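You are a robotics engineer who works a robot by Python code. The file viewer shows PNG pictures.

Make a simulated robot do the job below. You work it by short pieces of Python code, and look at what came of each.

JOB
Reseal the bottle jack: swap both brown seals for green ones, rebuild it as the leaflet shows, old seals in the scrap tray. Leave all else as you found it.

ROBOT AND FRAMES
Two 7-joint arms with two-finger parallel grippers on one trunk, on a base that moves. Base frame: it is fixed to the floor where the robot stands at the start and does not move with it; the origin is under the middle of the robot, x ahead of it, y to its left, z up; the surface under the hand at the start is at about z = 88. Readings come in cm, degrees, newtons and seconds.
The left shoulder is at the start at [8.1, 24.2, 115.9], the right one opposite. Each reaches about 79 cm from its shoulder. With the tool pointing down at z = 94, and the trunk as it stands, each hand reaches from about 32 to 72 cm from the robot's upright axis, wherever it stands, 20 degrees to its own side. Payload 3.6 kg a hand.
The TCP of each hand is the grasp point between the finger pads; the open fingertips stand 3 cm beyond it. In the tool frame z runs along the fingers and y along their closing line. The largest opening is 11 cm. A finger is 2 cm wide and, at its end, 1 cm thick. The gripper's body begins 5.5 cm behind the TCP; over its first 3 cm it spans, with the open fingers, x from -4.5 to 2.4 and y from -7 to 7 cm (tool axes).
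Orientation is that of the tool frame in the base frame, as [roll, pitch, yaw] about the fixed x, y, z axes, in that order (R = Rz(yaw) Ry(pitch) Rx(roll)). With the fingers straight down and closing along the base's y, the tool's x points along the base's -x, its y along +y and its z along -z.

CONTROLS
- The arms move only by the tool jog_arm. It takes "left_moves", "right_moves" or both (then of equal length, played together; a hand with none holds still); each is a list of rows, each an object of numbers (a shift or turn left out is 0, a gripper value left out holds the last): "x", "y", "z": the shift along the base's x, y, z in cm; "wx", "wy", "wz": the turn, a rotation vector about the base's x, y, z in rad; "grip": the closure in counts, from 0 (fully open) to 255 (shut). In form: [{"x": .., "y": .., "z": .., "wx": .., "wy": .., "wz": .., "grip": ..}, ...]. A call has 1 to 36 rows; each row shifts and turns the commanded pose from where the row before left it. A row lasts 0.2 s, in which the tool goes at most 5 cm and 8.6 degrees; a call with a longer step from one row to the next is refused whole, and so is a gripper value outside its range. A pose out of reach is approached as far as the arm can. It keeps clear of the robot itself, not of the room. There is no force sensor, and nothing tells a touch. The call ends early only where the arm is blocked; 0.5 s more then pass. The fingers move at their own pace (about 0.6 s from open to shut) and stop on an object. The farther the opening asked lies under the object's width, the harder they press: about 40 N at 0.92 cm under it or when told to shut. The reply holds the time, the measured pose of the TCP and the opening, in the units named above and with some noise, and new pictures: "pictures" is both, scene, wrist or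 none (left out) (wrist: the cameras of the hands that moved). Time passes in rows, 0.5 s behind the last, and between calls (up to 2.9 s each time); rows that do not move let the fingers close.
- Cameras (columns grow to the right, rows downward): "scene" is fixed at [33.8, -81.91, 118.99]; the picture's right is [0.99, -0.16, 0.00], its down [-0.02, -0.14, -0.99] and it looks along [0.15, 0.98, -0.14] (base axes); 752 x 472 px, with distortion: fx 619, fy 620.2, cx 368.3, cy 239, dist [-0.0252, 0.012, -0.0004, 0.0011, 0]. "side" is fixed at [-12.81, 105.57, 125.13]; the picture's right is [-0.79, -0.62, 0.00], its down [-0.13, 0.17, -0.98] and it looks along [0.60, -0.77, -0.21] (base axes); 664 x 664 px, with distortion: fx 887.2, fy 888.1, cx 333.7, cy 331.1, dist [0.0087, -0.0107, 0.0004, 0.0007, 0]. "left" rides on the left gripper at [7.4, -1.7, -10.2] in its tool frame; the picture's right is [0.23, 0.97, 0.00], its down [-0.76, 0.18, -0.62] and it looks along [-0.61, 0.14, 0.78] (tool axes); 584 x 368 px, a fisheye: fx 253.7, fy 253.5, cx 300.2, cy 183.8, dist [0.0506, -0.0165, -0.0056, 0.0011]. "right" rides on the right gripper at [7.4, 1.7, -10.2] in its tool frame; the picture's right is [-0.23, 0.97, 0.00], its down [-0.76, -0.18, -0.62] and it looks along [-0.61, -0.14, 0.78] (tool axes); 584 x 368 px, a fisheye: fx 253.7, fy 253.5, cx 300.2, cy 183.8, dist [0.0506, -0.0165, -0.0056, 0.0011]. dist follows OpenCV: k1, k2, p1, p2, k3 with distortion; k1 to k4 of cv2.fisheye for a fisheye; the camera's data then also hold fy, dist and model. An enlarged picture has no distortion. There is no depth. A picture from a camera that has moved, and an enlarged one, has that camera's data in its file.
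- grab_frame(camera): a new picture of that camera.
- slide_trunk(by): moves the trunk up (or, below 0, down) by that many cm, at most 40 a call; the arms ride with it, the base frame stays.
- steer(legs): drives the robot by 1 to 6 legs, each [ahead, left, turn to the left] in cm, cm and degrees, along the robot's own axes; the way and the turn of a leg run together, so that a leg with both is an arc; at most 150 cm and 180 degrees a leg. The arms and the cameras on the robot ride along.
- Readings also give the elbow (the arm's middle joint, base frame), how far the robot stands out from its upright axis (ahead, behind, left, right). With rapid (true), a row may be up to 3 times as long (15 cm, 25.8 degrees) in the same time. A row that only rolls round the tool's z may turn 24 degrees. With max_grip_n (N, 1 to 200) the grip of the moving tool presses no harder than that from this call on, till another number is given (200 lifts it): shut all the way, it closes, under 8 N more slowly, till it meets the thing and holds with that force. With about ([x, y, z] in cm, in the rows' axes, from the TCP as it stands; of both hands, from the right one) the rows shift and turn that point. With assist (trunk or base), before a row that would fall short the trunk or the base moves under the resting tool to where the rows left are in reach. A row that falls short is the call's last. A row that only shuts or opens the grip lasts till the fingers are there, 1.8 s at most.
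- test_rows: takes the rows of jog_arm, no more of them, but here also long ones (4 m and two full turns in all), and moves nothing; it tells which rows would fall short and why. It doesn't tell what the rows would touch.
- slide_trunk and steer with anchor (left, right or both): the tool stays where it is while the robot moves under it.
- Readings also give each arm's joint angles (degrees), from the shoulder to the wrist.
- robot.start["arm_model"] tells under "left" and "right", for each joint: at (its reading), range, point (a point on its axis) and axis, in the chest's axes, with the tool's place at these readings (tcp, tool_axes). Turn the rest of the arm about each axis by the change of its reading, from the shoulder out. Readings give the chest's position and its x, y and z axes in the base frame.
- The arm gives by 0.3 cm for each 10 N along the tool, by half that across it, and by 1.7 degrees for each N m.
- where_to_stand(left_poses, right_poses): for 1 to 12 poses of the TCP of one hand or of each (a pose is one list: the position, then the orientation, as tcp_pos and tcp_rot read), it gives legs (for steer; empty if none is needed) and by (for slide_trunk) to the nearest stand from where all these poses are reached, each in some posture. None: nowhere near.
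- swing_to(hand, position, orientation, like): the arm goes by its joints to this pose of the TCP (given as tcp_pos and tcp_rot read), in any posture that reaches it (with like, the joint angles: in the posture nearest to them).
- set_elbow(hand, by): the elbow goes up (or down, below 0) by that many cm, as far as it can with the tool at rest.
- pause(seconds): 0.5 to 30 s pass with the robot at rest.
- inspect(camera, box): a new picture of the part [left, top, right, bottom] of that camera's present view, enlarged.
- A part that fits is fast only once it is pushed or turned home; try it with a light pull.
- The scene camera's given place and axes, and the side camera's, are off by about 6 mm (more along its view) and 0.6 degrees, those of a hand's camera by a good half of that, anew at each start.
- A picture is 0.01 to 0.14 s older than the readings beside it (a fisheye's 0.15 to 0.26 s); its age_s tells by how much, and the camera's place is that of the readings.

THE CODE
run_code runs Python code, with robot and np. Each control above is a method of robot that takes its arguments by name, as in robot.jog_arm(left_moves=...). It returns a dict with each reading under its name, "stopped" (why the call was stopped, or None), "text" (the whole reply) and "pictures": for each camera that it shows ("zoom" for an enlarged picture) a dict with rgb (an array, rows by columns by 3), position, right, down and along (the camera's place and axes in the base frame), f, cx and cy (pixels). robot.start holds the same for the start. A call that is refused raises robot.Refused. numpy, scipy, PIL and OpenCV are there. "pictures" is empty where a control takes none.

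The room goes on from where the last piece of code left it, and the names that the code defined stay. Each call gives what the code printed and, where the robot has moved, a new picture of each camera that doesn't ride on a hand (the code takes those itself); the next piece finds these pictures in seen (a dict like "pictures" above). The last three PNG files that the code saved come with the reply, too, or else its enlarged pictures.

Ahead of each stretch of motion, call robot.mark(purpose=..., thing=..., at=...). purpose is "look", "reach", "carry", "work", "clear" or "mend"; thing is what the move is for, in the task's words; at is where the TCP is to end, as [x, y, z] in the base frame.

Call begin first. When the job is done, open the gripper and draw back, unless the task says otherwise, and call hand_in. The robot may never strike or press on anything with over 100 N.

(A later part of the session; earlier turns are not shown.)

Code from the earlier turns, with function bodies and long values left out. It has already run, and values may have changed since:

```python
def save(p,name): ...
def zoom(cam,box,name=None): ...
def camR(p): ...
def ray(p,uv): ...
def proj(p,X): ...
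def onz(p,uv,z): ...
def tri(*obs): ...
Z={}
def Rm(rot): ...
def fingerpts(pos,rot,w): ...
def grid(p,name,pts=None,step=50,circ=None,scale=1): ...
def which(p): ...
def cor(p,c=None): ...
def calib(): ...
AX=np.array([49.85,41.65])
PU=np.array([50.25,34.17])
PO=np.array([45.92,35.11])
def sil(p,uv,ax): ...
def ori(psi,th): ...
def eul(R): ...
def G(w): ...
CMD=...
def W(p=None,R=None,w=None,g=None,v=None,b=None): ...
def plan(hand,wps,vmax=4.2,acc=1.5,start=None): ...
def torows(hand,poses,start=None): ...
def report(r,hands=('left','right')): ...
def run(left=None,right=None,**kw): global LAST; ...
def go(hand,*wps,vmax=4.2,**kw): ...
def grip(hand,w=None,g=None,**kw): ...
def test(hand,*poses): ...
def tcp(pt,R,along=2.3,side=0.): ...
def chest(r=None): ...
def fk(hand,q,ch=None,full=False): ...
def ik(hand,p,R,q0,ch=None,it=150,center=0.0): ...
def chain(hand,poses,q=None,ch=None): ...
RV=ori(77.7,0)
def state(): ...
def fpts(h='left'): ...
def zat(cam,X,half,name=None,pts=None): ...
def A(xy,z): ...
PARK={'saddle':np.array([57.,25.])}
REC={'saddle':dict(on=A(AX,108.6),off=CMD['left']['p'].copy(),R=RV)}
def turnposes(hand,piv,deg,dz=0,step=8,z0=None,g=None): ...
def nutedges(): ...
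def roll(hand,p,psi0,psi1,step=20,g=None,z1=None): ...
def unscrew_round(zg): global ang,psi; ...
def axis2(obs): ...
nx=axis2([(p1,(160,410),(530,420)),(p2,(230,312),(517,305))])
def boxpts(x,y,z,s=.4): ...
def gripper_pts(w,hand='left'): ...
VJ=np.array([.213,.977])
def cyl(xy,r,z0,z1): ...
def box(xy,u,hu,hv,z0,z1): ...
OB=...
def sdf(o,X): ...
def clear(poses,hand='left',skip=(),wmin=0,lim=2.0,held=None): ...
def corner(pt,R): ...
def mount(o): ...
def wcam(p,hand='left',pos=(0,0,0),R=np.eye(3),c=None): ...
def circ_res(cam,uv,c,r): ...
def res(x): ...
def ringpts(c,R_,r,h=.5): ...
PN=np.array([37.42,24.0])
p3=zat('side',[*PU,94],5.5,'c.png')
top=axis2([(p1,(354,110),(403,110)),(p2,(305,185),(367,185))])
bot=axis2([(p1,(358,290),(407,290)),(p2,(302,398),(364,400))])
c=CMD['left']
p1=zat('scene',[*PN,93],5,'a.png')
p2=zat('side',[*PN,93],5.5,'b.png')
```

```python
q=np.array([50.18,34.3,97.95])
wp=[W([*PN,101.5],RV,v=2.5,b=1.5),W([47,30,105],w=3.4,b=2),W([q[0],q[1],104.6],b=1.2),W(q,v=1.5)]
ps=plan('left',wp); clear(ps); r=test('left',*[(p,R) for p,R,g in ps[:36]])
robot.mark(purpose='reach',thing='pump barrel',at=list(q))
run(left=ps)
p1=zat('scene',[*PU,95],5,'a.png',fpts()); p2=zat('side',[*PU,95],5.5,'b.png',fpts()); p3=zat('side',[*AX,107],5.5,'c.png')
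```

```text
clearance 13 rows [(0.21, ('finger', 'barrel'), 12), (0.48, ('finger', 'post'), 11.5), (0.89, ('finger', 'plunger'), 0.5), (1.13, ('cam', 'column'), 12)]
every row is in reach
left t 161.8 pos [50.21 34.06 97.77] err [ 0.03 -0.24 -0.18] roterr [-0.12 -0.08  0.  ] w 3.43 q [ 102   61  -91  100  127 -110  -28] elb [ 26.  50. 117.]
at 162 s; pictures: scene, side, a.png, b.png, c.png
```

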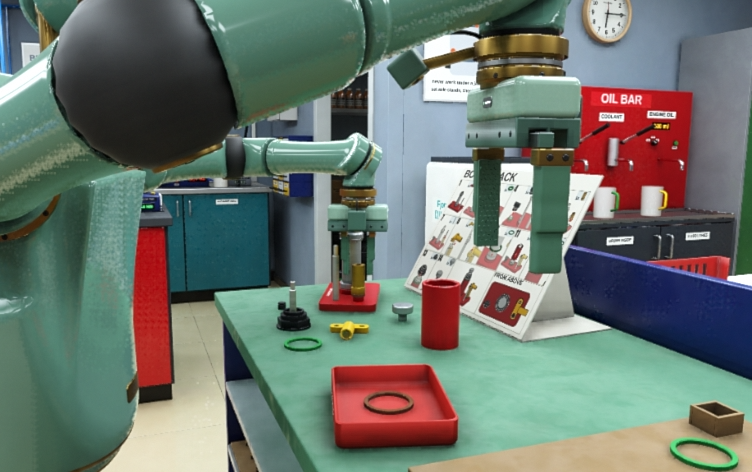

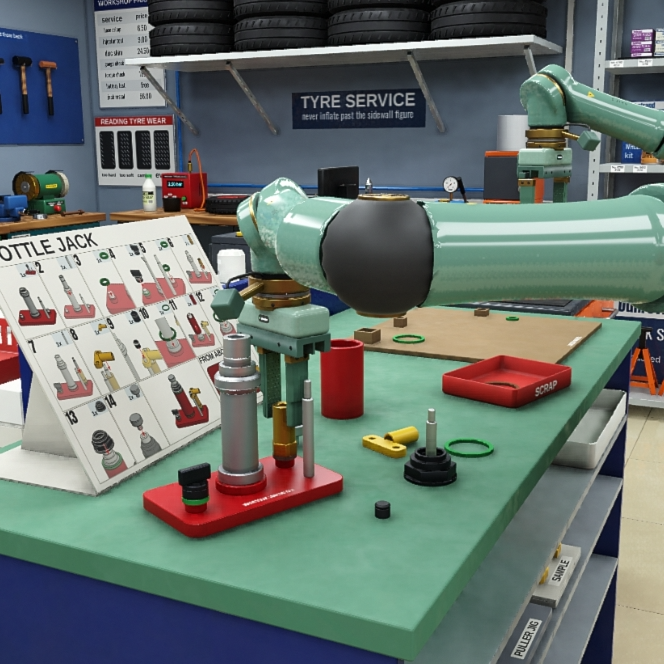

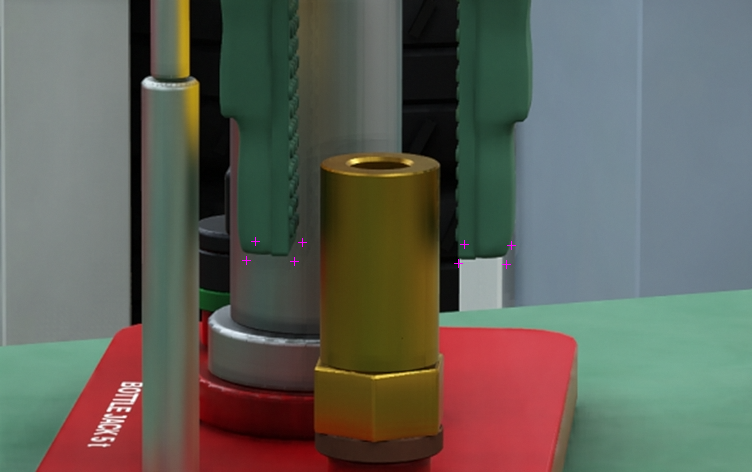

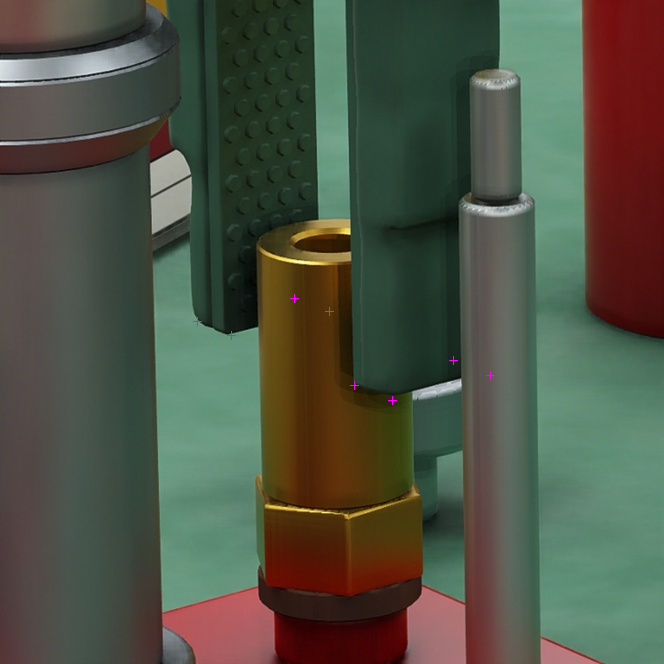

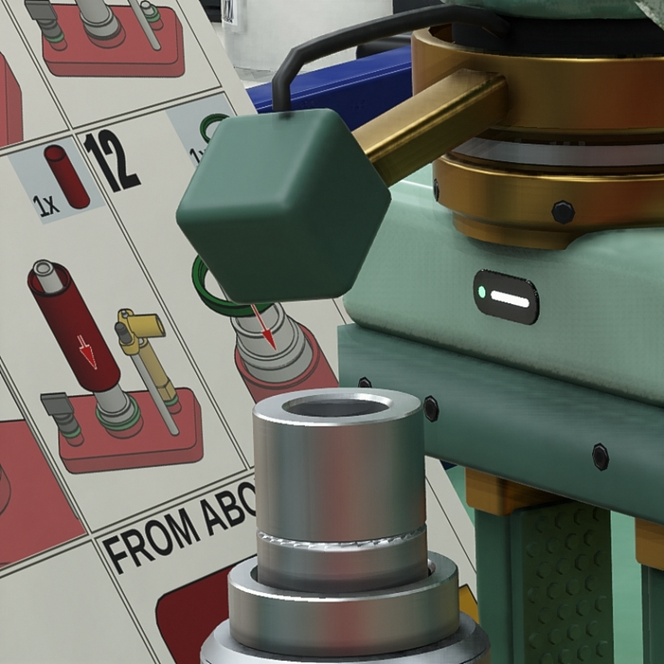

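```python
q=np.array([50.22,34.3,97.95])
run(left=[(q,RV,255),(q,RV,255),(q,RV,255)])
REC['barrel']=dict(on=q.copy(),R=RV)
robot.mark(purpose='work',thing='pump barrel',at=[*PU,98.7])
go('left',W(q+[0,0,.75],v=.3))
p1=zat('scene',[*PU,93],4.5,'a.png'); p2=zat('side',[*PU,93],5.5,'b.png')
```

```text
left t 162.7 pos [50.16 34.12 97.8 ] err [-0.06 -0.18 -0.15] roterr [-0.12 -0.08  0.  ] w 2.43 q [ 102   61  -91  100  127 -110  -28] elb [ 26.  50. 117.]
left t 163.6 pos [50.19 34.13 97.8 ] err [-0.03 -0.17 -0.9 ] roterr [-0.35  0.28 -0.  ] w 2.43 q [ 102   61  -91  100  127 -110  -28] elb [ 26.  50. 117.]
at 164 s; pictures: scene, side, a.png, b.png
```

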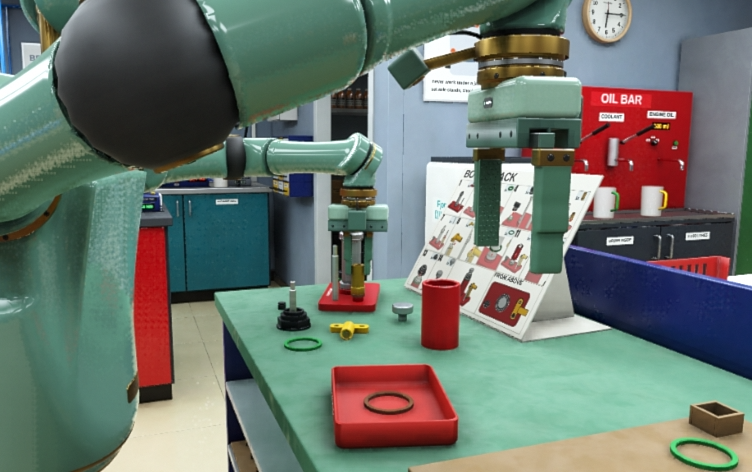

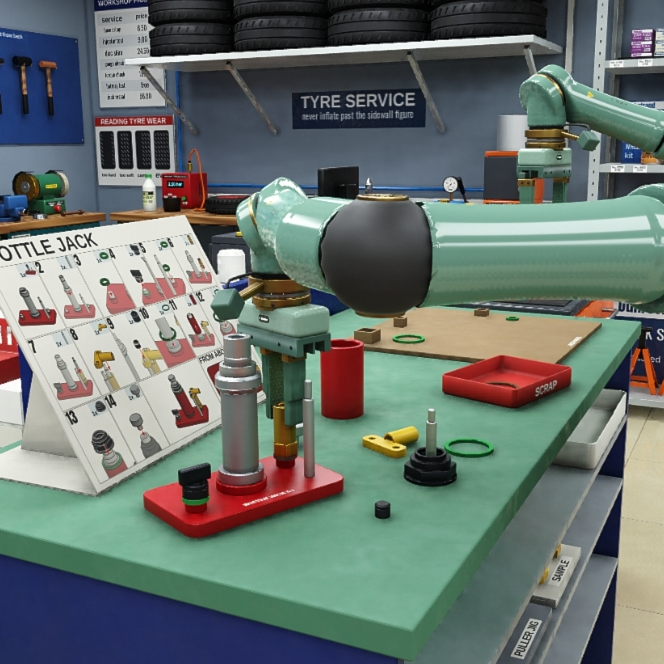

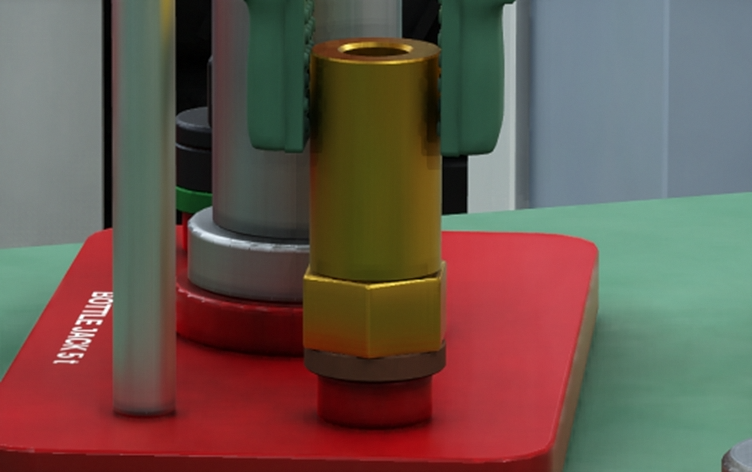

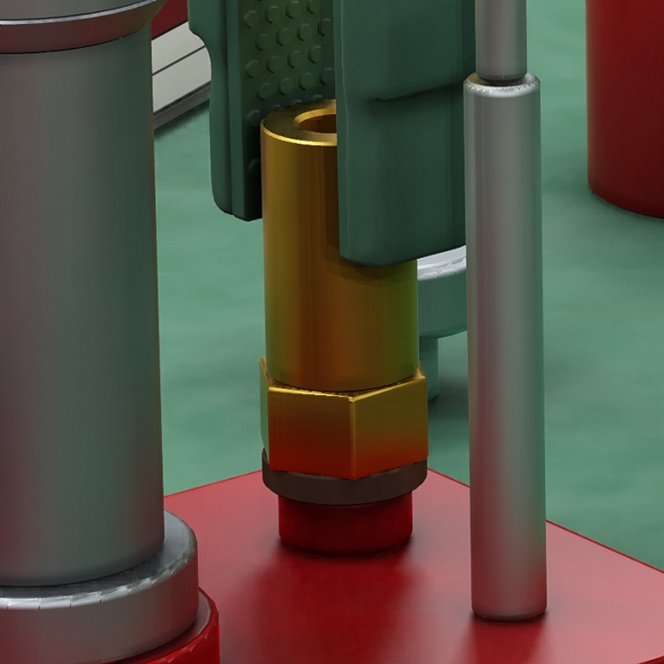

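```python
go('left',W(q+[0,0,.15],v=.6))
c=CMD['left']; pa=np.array([50.22,34.15,97.85])
mk=[pa+RV@np.array([x,y,z]) for x in (-2.4,2.4) for y in (-6,6) for z in (-5.5,)]
p1=zat('scene',[*PU,106],6,'a.png',mk); p2=zat('side',[*PU,106],7.5,'b.png',mk)
for m in mk: print(proj(cor(p1),m),proj(cor(p2),m))
Z['d_barrel0']=zat('side',[*PU,93],5.5); Z['s_barrel0']=zat('scene',[*PU,93],4.5)
```

```text
left t 164.2 pos [50.19 34.13 97.81] err [-0.03 -0.17 -0.29] roterr [-0.35  0.28 -0.  ] w 2.43 q [ 102   61  -91   99  127 -110  -28] elb [ 26.  50. 117.]
[[132.25 354.14]] [[588.98 480.1 ]]
[[613.31 360.49]] [[271.51 391.84]]
[[155.83 329.13]] [[414.77 514.82]]
[[618.01 335.09]] [[103.6  420.82]]
at 164 s; pictures: scene, side, a.png, b.png
```

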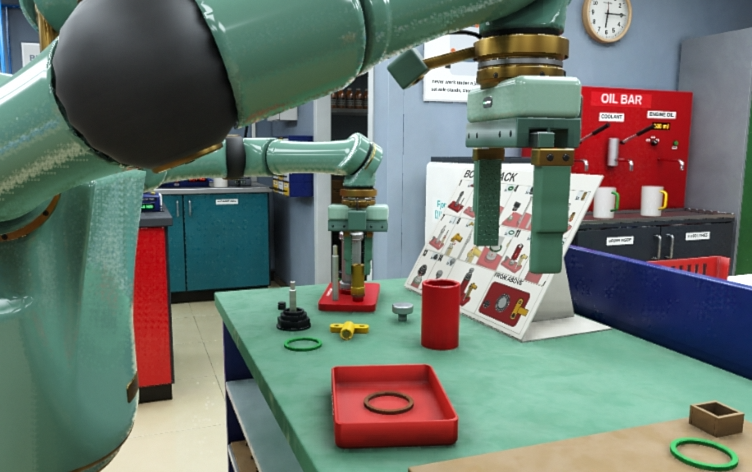

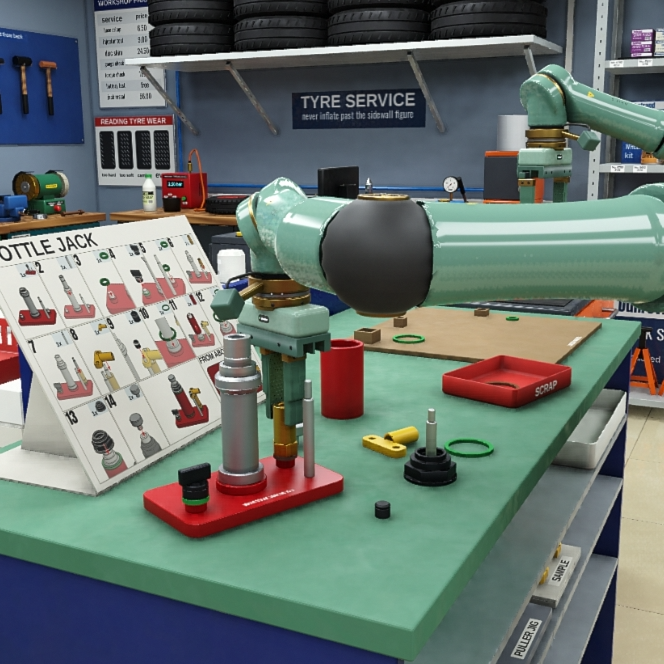

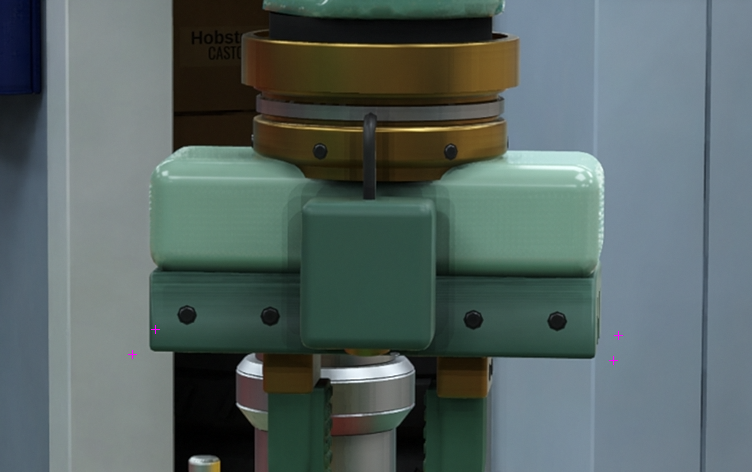

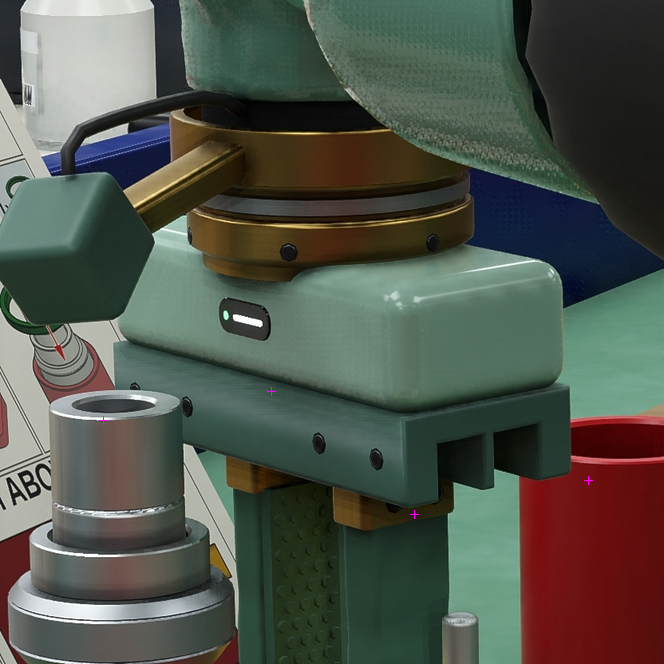

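```python
PB=np.array([50.24,34.3]); PLO,PHI=36.,150.
robot.mark(purpose='work',thing='pump barrel',at=[*PU,98.2])
run(left=roll('left',[*PB,98.2],77.7,PHI,step=15,z1=98.3)); bang=PHI-77.7
p1=zat('scene',[*PU,93],4.5,'a.png'); p2=zat('side',[*PU,93],5.5,'b.png'); p3=zat('side',[*PU,105],7.5,'c.png')
```

```text
left t 165.8 pos [50.2  34.13 97.83] err [-0.04 -0.17 -0.47] roterr [-0.17  0.1   0.  ] w 2.43 q [ 111   60 -103  100  128 -104   41] elb [ 26.  50. 119.]
at 166 s; pictures: scene, side, a.png, b.png, c.png
```

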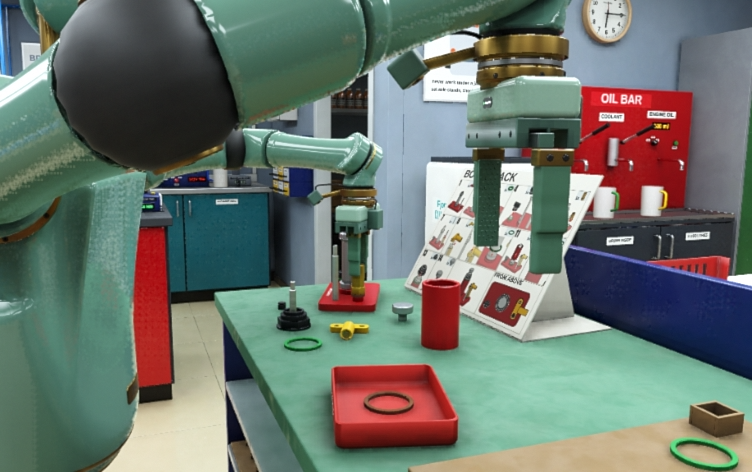

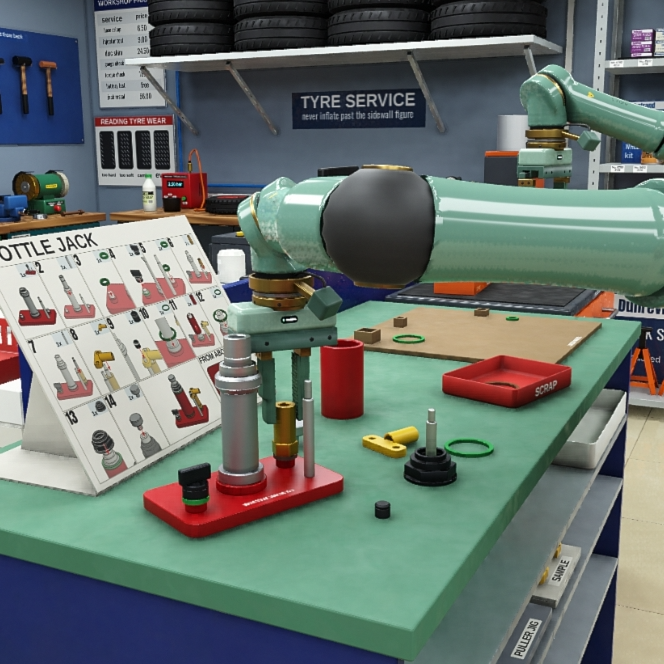

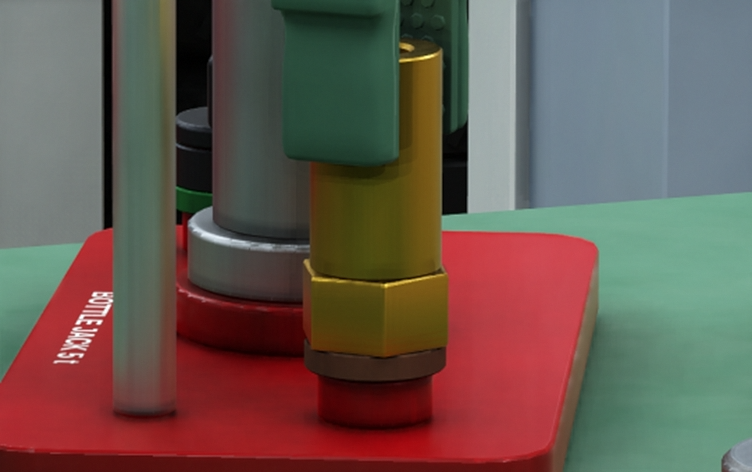

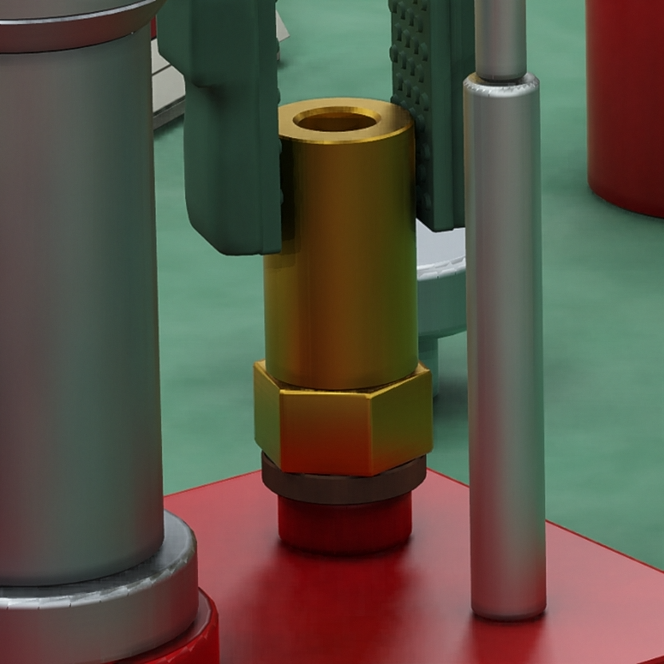

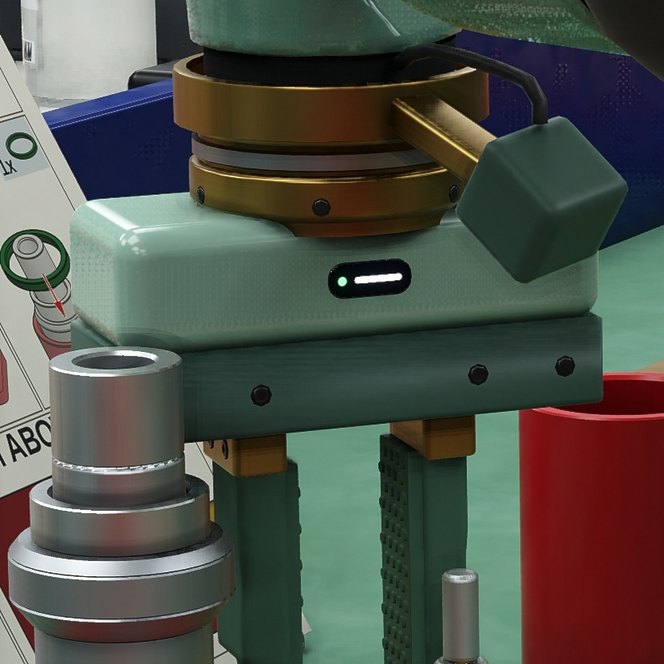

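```python
def barrel_stroke(zg,zend,a0,a1):
    c=CMD['left']; P0=np.array([*PB,zg]); go_=G(3.3)
    seq=[(P0,c['R'],255),(P0,c['R'],go_)]+roll('left',P0,a1,a0,step=23,g=go_)+[(P0,ori(a0,0),go_),(P0,ori(a0,0),255)]
    seq+=[((P0+[0,0,(zend-zg)*.6]),ori(a0,0),255)]+roll('left',P0+[0,0,(zend-zg)*.6],a0,a1,step=23,g=255,z1=zend)
    return run(left=seq)
for k in range(4):
    r=barrel_stroke(98.05,98.6,PLO,PHI); bang+=PHI-PLO; print('turned',bang)
    if r['left_tcp_pos'][2]>98.2: print('free'); break
p1=zat('scene',[*PU,93],4.5,'a.png'); p2=zat('side',[*PU,93],5.5,'b.png')
```

```text
left t 170.1 pos [50.08 34.31 98.08] err [-0.16  0.01 -0.52] roterr [-0.14 -0.04  0.1 ] w 2.25 q [ 114   60 -106  100  128 -102   41] elb [ 25.  50. 119.]
turned 186.3
left t 174.5 pos [50.07 34.32 98.04] err [-0.17  0.02 -0.56] roterr [0.1  0.17 0.2 ] w 2.41 q [ 112   60 -104  100  128 -103   41] elb [ 26.  50. 119.]
turned 300.3
left t 178.9 pos [50.12 34.28 98.03] err [-0.12 -0.02 -0.57] roterr [ 0. -0.  0.] w 2.29 q [ 113   60 -105  100  128 -103   41] elb [ 26.  50. 119.]
turned 414.3
left t 183.4 pos [50.09 34.3  98.06] err [-0.15  0.   -0.54] roterr [0.01 0.22 0.  ] w 2.48 q [ 112   60 -104   99  128 -103   41] elb [ 26.  50. 119.]
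turned 528.3
at 183 s; pictures: scene, side, a.png, b.png
```

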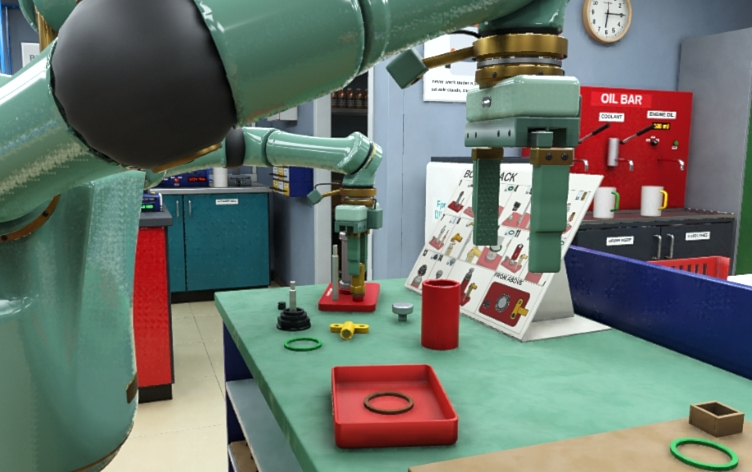

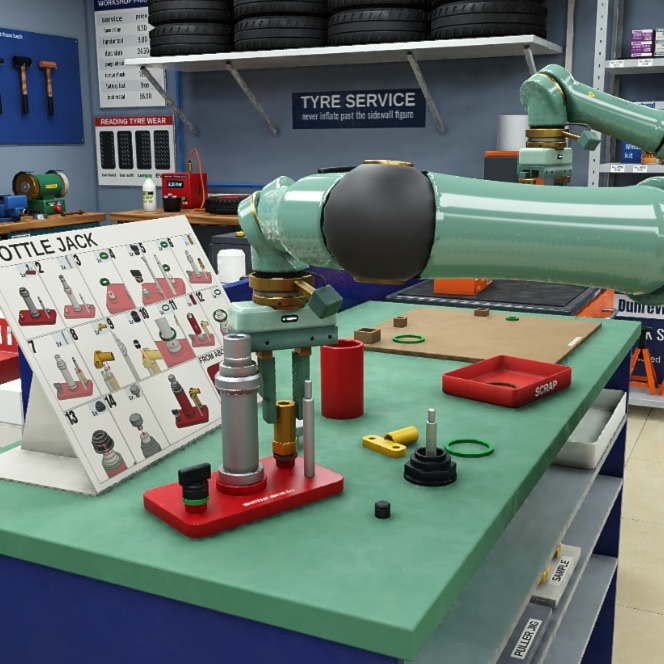

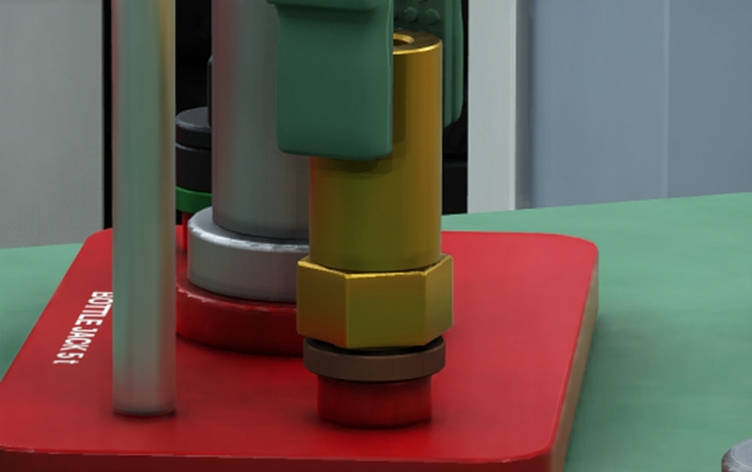

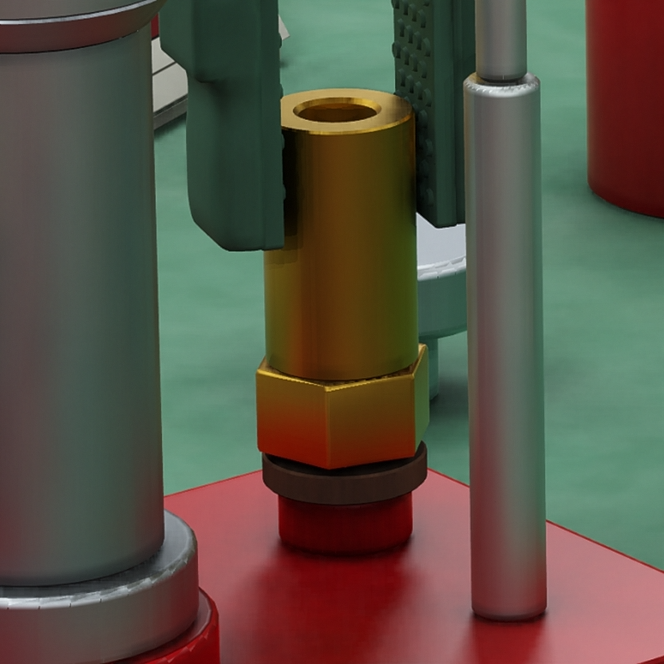

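```python
fr_=False
for k in range(5):
    r=barrel_stroke(98.2,98.75,PLO,PHI); bang+=PHI-PLO; print('turned',bang)
    if r['left_tcp_pos'][2]>98.38: print('free'); fr_=True; break
p1=zat('scene',[*PU,93],4.5,'a.png'); p2=zat('side',[*PU,93],5.5,'b.png')
```

```text
left t 187.9 pos [50.13 34.3  98.12] err [-0.11  0.   -0.63] roterr [-0.   0.   0.2] w 2.27 q [ 114   60 -106  100  128 -102   41] elb [ 26.  50. 120.]
turned 642.3
left t 192.2 pos [50.13 34.31 98.1 ] err [-0.11  0.01 -0.65] roterr [-0.04  0.14  0.  ] w 2.45 q [ 113   60 -105  100  128 -103   41] elb [ 26.  50. 119.]
turned 756.3
left t 196.5 pos [50.1  34.23 97.88] err [-0.14 -0.07 -0.87] roterr [-0.19 -0.12  0.2 ] w 2.3 q [ 115   60 -108  100  128 -102   40] elb [ 26.  50. 119.]
turned 870.3
left t 201.0 pos [50.13 34.19 98.11] err [-0.11 -0.11 -0.64] roterr [ 0. -0.  0.] w 2.43 q [ 112   60 -105  100  128 -103   41] elb [ 26.  50. 119.]
turned 984.3
left t 205.4 pos [50.09 34.21 98.  ] err [-0.15 -0.09 -0.75] roterr [-0.14 -0.04  0.3 ] w 2.27 q [ 114   60 -107  100  128 -102   40] elb [ 26.  50. 120.]
turned 1098.3
at 205 s; pictures: scene, side, a.png, b.png
```

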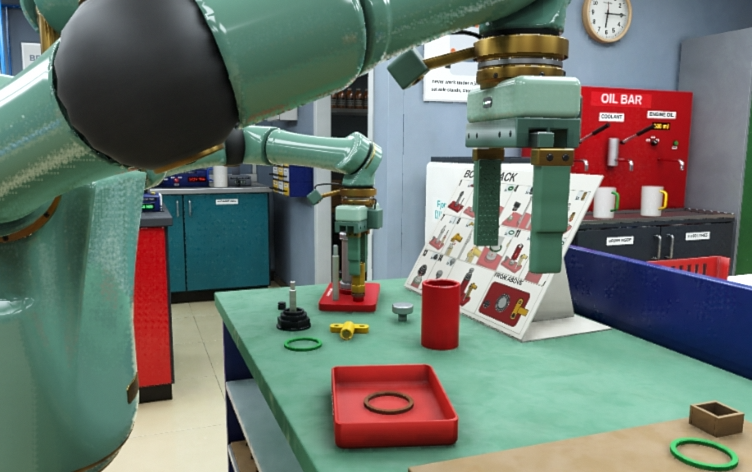

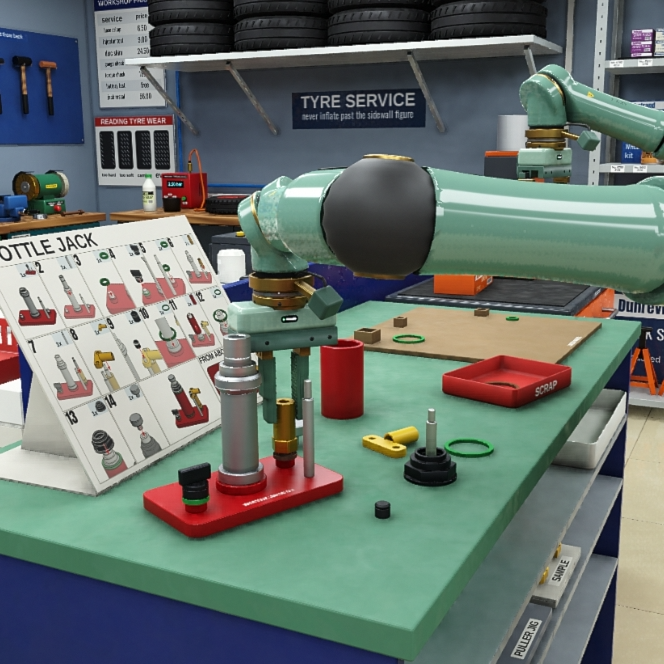

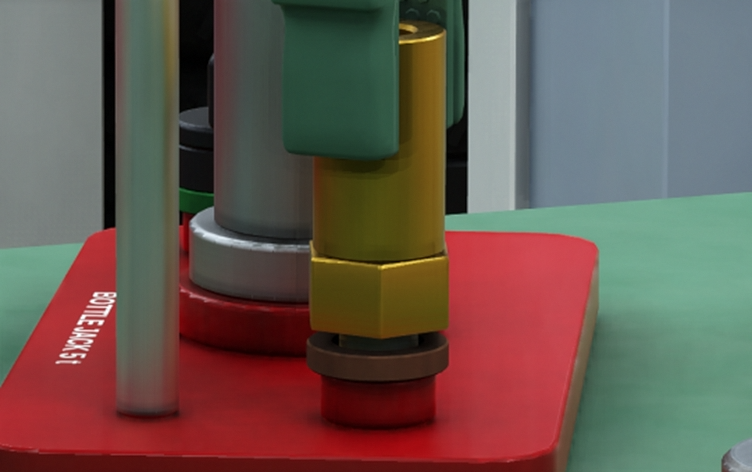

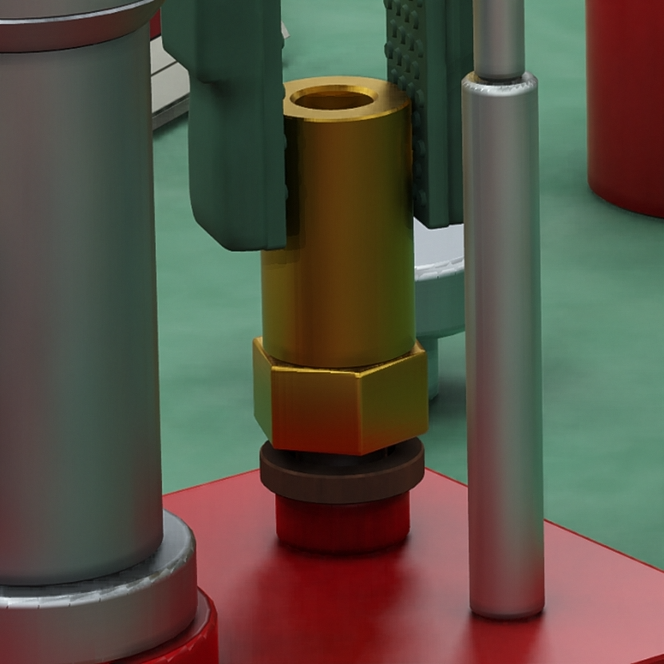

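```python
def barrel_top():
    p=zat('side',[50.25,34.17,93],5.5); x=np.asarray(p['rgb']).astype(float)[:200,325:345].mean(1)
    m=(x[:,0]>x[:,2]+45)&(x[:,0]>x[:,1]); return int(np.argmax(m))
x=np.asarray(Z['d_barrel0']['rgb']).astype(float)[:200,325:345].mean(1); m=(x[:,0]>x[:,2]+45)&(x[:,0]>x[:,1]); print('seated',np.argmax(m))
t0=barrel_top(); print('now',t0)
PB=np.array([50.31,34.3])
for k in range(4):
    r=barrel_stroke(98.2,98.55,PLO,PHI); bang+=PHI-PLO; t1=barrel_top(); print('turned',bang,'top',t1)
    if t0-t1>6: print('free'); fr_=True; break
    t0=t1
p1=zat('scene',[*PU,93],4.5,'a.png'); p2=zat('side',[*PU,93],5.5,'b.png')
```

```text
seated 108
now 77
left t 209.8 pos [50.09 34.22 98.  ] err [-0.22 -0.08 -0.55] roterr [-0.12  0.19  0.1 ] w 2.41 q [ 114   60 -106   99  128 -102   40] elb [ 26.  50. 119.]
turned 1212.3 top 74
left t 214.3 pos [50.08 34.22 97.95] err [-0.23 -0.08 -0.6 ] roterr [-0.19 -0.12  0.2 ] w 2.29 q [ 115   60 -108  100  128 -101   40] elb [ 26.  50. 120.]
turned 1326.3 top 72
left t 218.9 pos [50.12 34.2  98.01] err [-0.19 -0.1  -0.54] roterr [0.05 0.09 0.2 ] w 2.41 q [ 113   60 -106  100  128 -102   40] elb [ 26.  50. 119.]
turned 1440.3 top 70
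left t 223.3 pos [50.26 34.17 98.25] err [-0.05 -0.13 -0.3 ] roterr [ 0.09 -0.05  0.2 ] w 2.27 q [ 114   60 -107   99  128 -102   40] elb [ 26.  50. 119.]
turned 1554.3 top 50
free
at 223 s; pictures: scene, side, a.png, b.png
```

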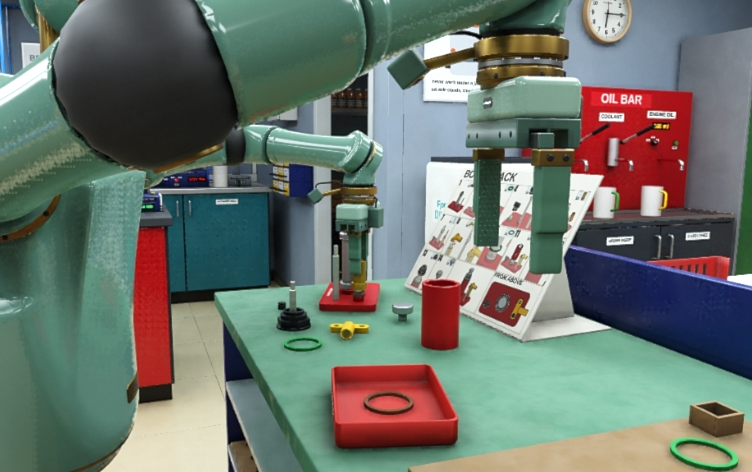

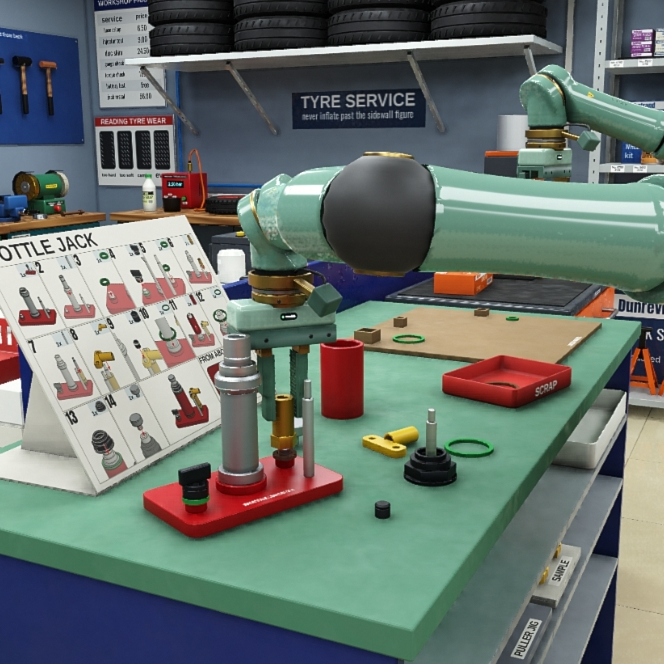

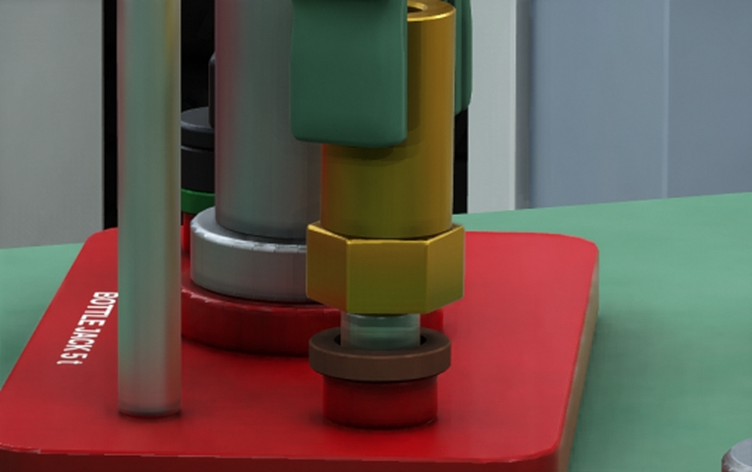

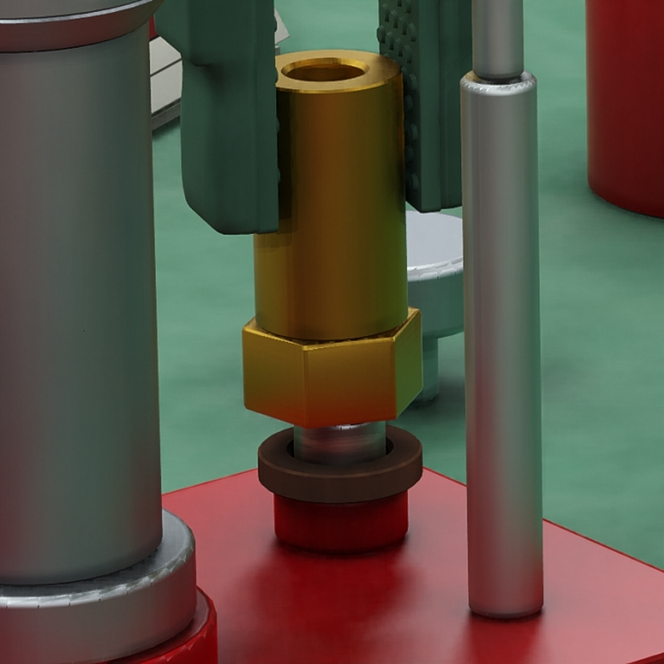

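```python
PARK['barrel']=np.array([53.2,19.])
def gripper_pts(w,hand='left'):
    P={}; h=w/2
    f=np.concatenate([boxpts((-1,1),(h,h+1.15),(.1,3),.3),boxpts((-1,1),(h,h+1.55),(-4.3,.1),.3),boxpts((-1.25,1.25),(h-.1,h+1.7),(-5.5,-4.3))])
    P['finger']=np.concatenate([f,f*[1,-1,1]])
    P['body']=np.concatenate([boxpts((-2.4,2.4),(-5.7,5.7),(-10.7,-5.5),.5),boxpts((-4.5,-2.4),(-1.8,1.8),(-9.5,-5.5),.6)])
    t,z=np.meshgrid(np.linspace(0,6.28,24),np.linspace(-24,-10.7,14)); rr=np.where(z>-15,3.7,4.6); P['wrist']=np.stack([rr*np.cos(t),rr*np.sin(t),z],-1).reshape(-1,3)
    s=-1 if hand=='left' else 1
    al=np.array([-.61,-.14*s,.78]);ri=np.array([-.23*s,.97,0]);dn=np.cross(al,ri)
    P['cam']=boxpts((-1.5,1.5),(-1.5,1.5),(-2.9,.1),.6)@np.array([ri,dn,al])+[7.4,1.7*s,-10.2]
    return P
RB=ori(100,0)
heldb=np.concatenate([ringpts([0,0,z],np.eye(3),1.45) for z in (2,4,6.2)])
wp=[W([*PB,100.6],ori(150,0),v=1.2,b=.7),W([51.3,28,100.8],ori(125,0),b=2.5),W([*PARK['barrel'],99],RB,b=2),W([*PARK['barrel'],95.5],b=.5),W([*PARK['barrel'],94.55],v=.6)]
ps=plan('left',wp); clear(ps,wmin=2.4,skip=('barrel',),held=heldb); r=test('left',*[(p,R) for p,R,g in ps[:36]])
robot.mark(purpose='carry',thing='pump barrel',at=[*PARK['barrel'],94.5])
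run(left=ps)
p1=zat('scene',[*PARK['barrel'],90],4.5,'a.png'); p2=zat('side',[50.25,34.17,93],5.5,'b.png'); p3=zat('scene',[50.25,34.17,93],4.5,'c.png')
```

```text
clearance 13 rows [(0.1, ('held', 'table'), 12), (0.33, ('body', 'column'), 0), (1.15, ('held', 'stub'), 0), (1.65, ('finger', 'yoke'), 12), (1.67, ('held', 'yoke'), 9.5)]
every row is in reach
left t 226.2 pos [53.39 18.89 94.31] err [ 0.19 -0.11 -0.24] roterr [0.1  0.02 0.1 ] w 2.27 q [ 104   37  -99   93  123 -100    6] elb [ 35.  41. 117.]
at 226 s; pictures: scene, side, a.png, b.png, c.png
```

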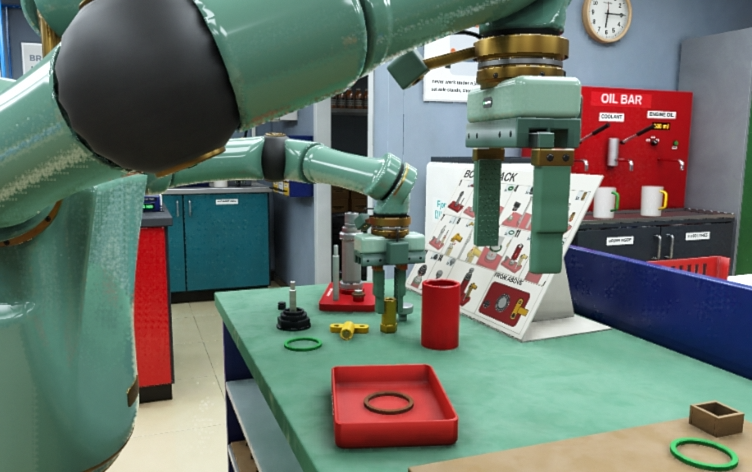

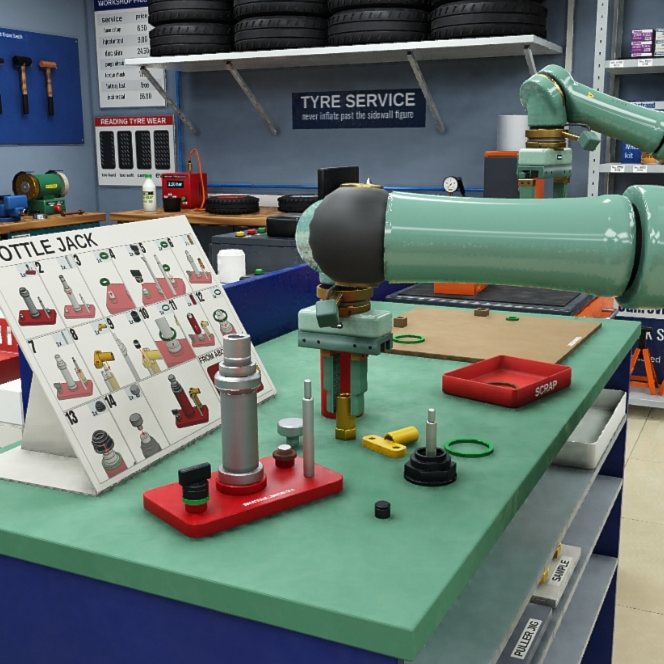

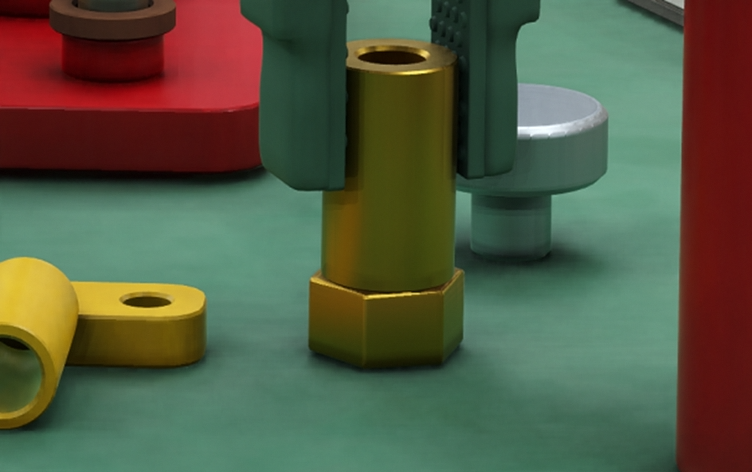

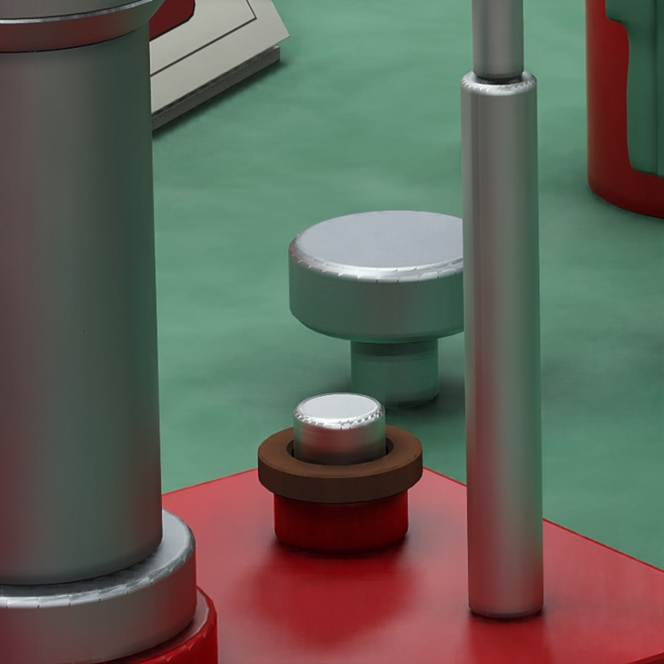

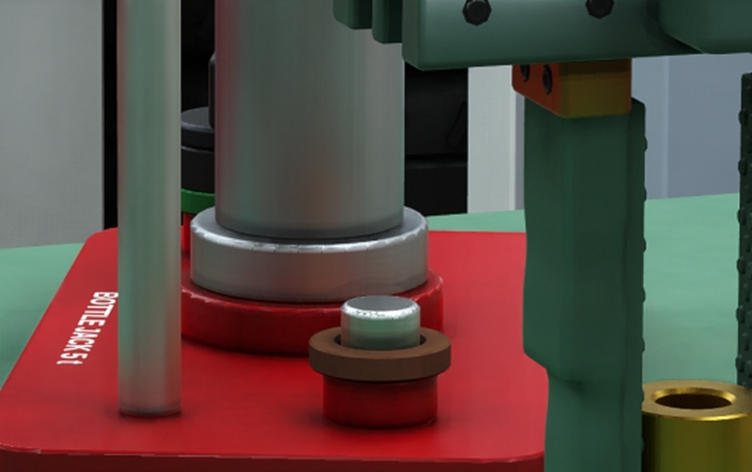

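```python
REC['barrel']['off']=CMD['left']['p'].copy(); REC['barrel']['Roff']=RB
PU0,PO0,AX0=PU.copy(),PO.copy(),AX.copy()
PU=axis2([(p2,(258,458),(423,453)),(p3,(308,350),(452,350))]); PO=axis2([(p2,(467,560),(543,560)),(p3,(119,380),(181,380))])
old=Z['d_barrel0'],Z['s_barrel0']
print('pump',PU,'was',axis2([(old[0],(262,462),(427,458)),(old[1],(303,355),(446,355))]),'post',PO,'was',axis2([(old[0],(471,560),(546,560)),(old[1],(113,380),(175,380))]))
print('stub',sil(p2,(294,413),PU),sil(p2,(386,412),PU),sil(p3,(341,307),PU),'ring',sil(p2,(258,453),PU),sil(p2,(259,474),PU),sil(p2,(289,451),PU))
print('main',axis2([(p3,(216,150),(403,150)),(zat('side',[*AX,103],5.5,'a.png'),(247,250),(418,250))]))
RS=ori(77.7,30)
OB['barrel']=[cyl(PARK['barrel'],1.5,88,93.6)]; OB['stub']=[cyl(PU,1.1,88,90.5),cyl(PU,.75,88,91.8)];OB['post']=[cyl(PO,.6,88,98.25),cyl(PO,.4,88,100.4)]
for th in (25,30,35):
    R=ori(77.7,th); clear([(corner([*PU,z],R),R,G(3.6)) for z in (90.1,92,94)])
```

```text
pump [50.24 34.16] was [50.14 34.18] post [45.94 35.1 ] was [45.83 35.14]
stub (-0.75, 91.64) (0.76, 91.62) (-0.74, 91.67) ring (-1.36, 90.97) (-1.35, 90.61) (-0.85, 90.99)
main [49.85 41.64]
clearance 3 rows [(0.15, ('body', 'post'), 0.5), (0.46, ('finger', 'post'), 0), (0.5, ('finger', 'base'), 0), (0.69, ('finger', 'stub'), 0)]
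clearance 3 rows [(0.46, ('finger', 'post'), 0), (0.5, ('finger', 'base'), 0), (0.69, ('finger', 'stub'), 0), (0.92, ('body', 'post'), 0)]
clearance 3 rows [(0.46, ('finger', 'post'), 0), (0.5, ('finger', 'base'), 0), (0.69, ('finger', 'stub'), 0), (1.68, ('body', 'post'), 0)]
at 226 s; pictures: a.png
```

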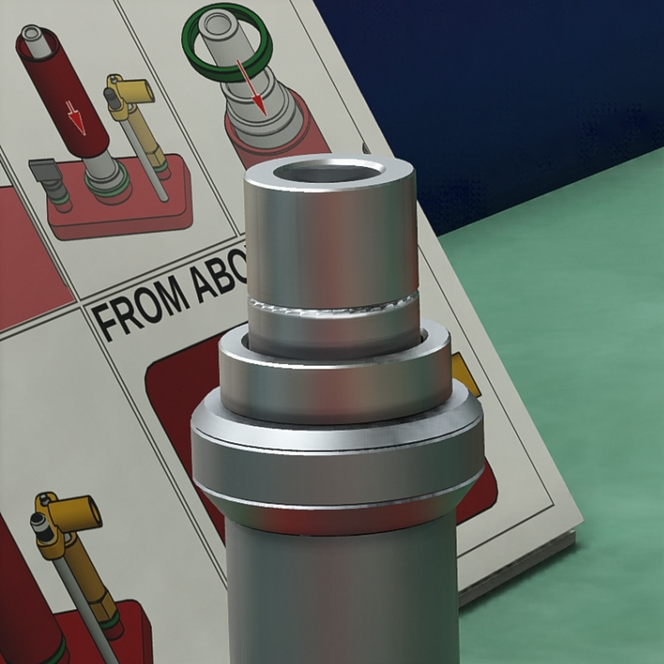

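```python
RS=ori(77.7,32)
def VV(d): return np.array([*(VJ*d),0])
pre=corner([*PU+[-.03,.12],92.2],RS)+VV(-1.2)
wp=[W([*PARK['barrel'],99.5],RB,v=2.5,b=1.5),W(corner([49.2,28.5,96],RS),RS,w=3.6,b=2),W(pre,v=1.5)]
s0=dict(CMD['left']); s0['g']=G(3.4)
ps=plan('left',wp,start=s0); clear(ps); r=test('left',*[(p,R) for p,R,g in ps[:36]])
robot.mark(purpose='clear',thing='pump barrel',at=[*PARK['barrel'],99.5])
grip('left',w=3.4)
robot.mark(purpose='reach',thing='small brown seal',at=list(corner([*PU,90.2],RS)))
run(left=ps)
p1=zat('scene',[*PU,93],4.5,'a.png',fpts()); p2=zat('side',[*PU,93],5.5,'b.png',fpts())
p3=zoom('left',[220,110,380,250]); grid(wcam(p3,'left',CMD['left']['p']+[0,-.12,-.15],RS),'c.png',[[*PU,91.75]])
```

```text
clearance 13 rows [(0.21, ('finger', 'barrel'), 0), (0.77, ('finger', 'post'), 12), (1.29, ('finger', 'stub'), 12)]
every row is in reach
left t 226.7 pos [53.29 18.92 94.13] err [ 0.09 -0.08 -0.42] roterr [ 0.  -0.   0.1] w 3.41 q [ 104   38  -99   94  123 -100    6] elb [ 35.  41. 117.]
left t 229.7 pos [49.71 32.38 94.93] err [-0.09  0.   -0.34] roterr [ 0.2  -0.04  0.1 ] w 3.48 q [ 111   47 -112  109  114 -122    2] elb [ 31.  45. 119.]
at 230 s; pictures: scene, side, a.png, b.png, c.png
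```

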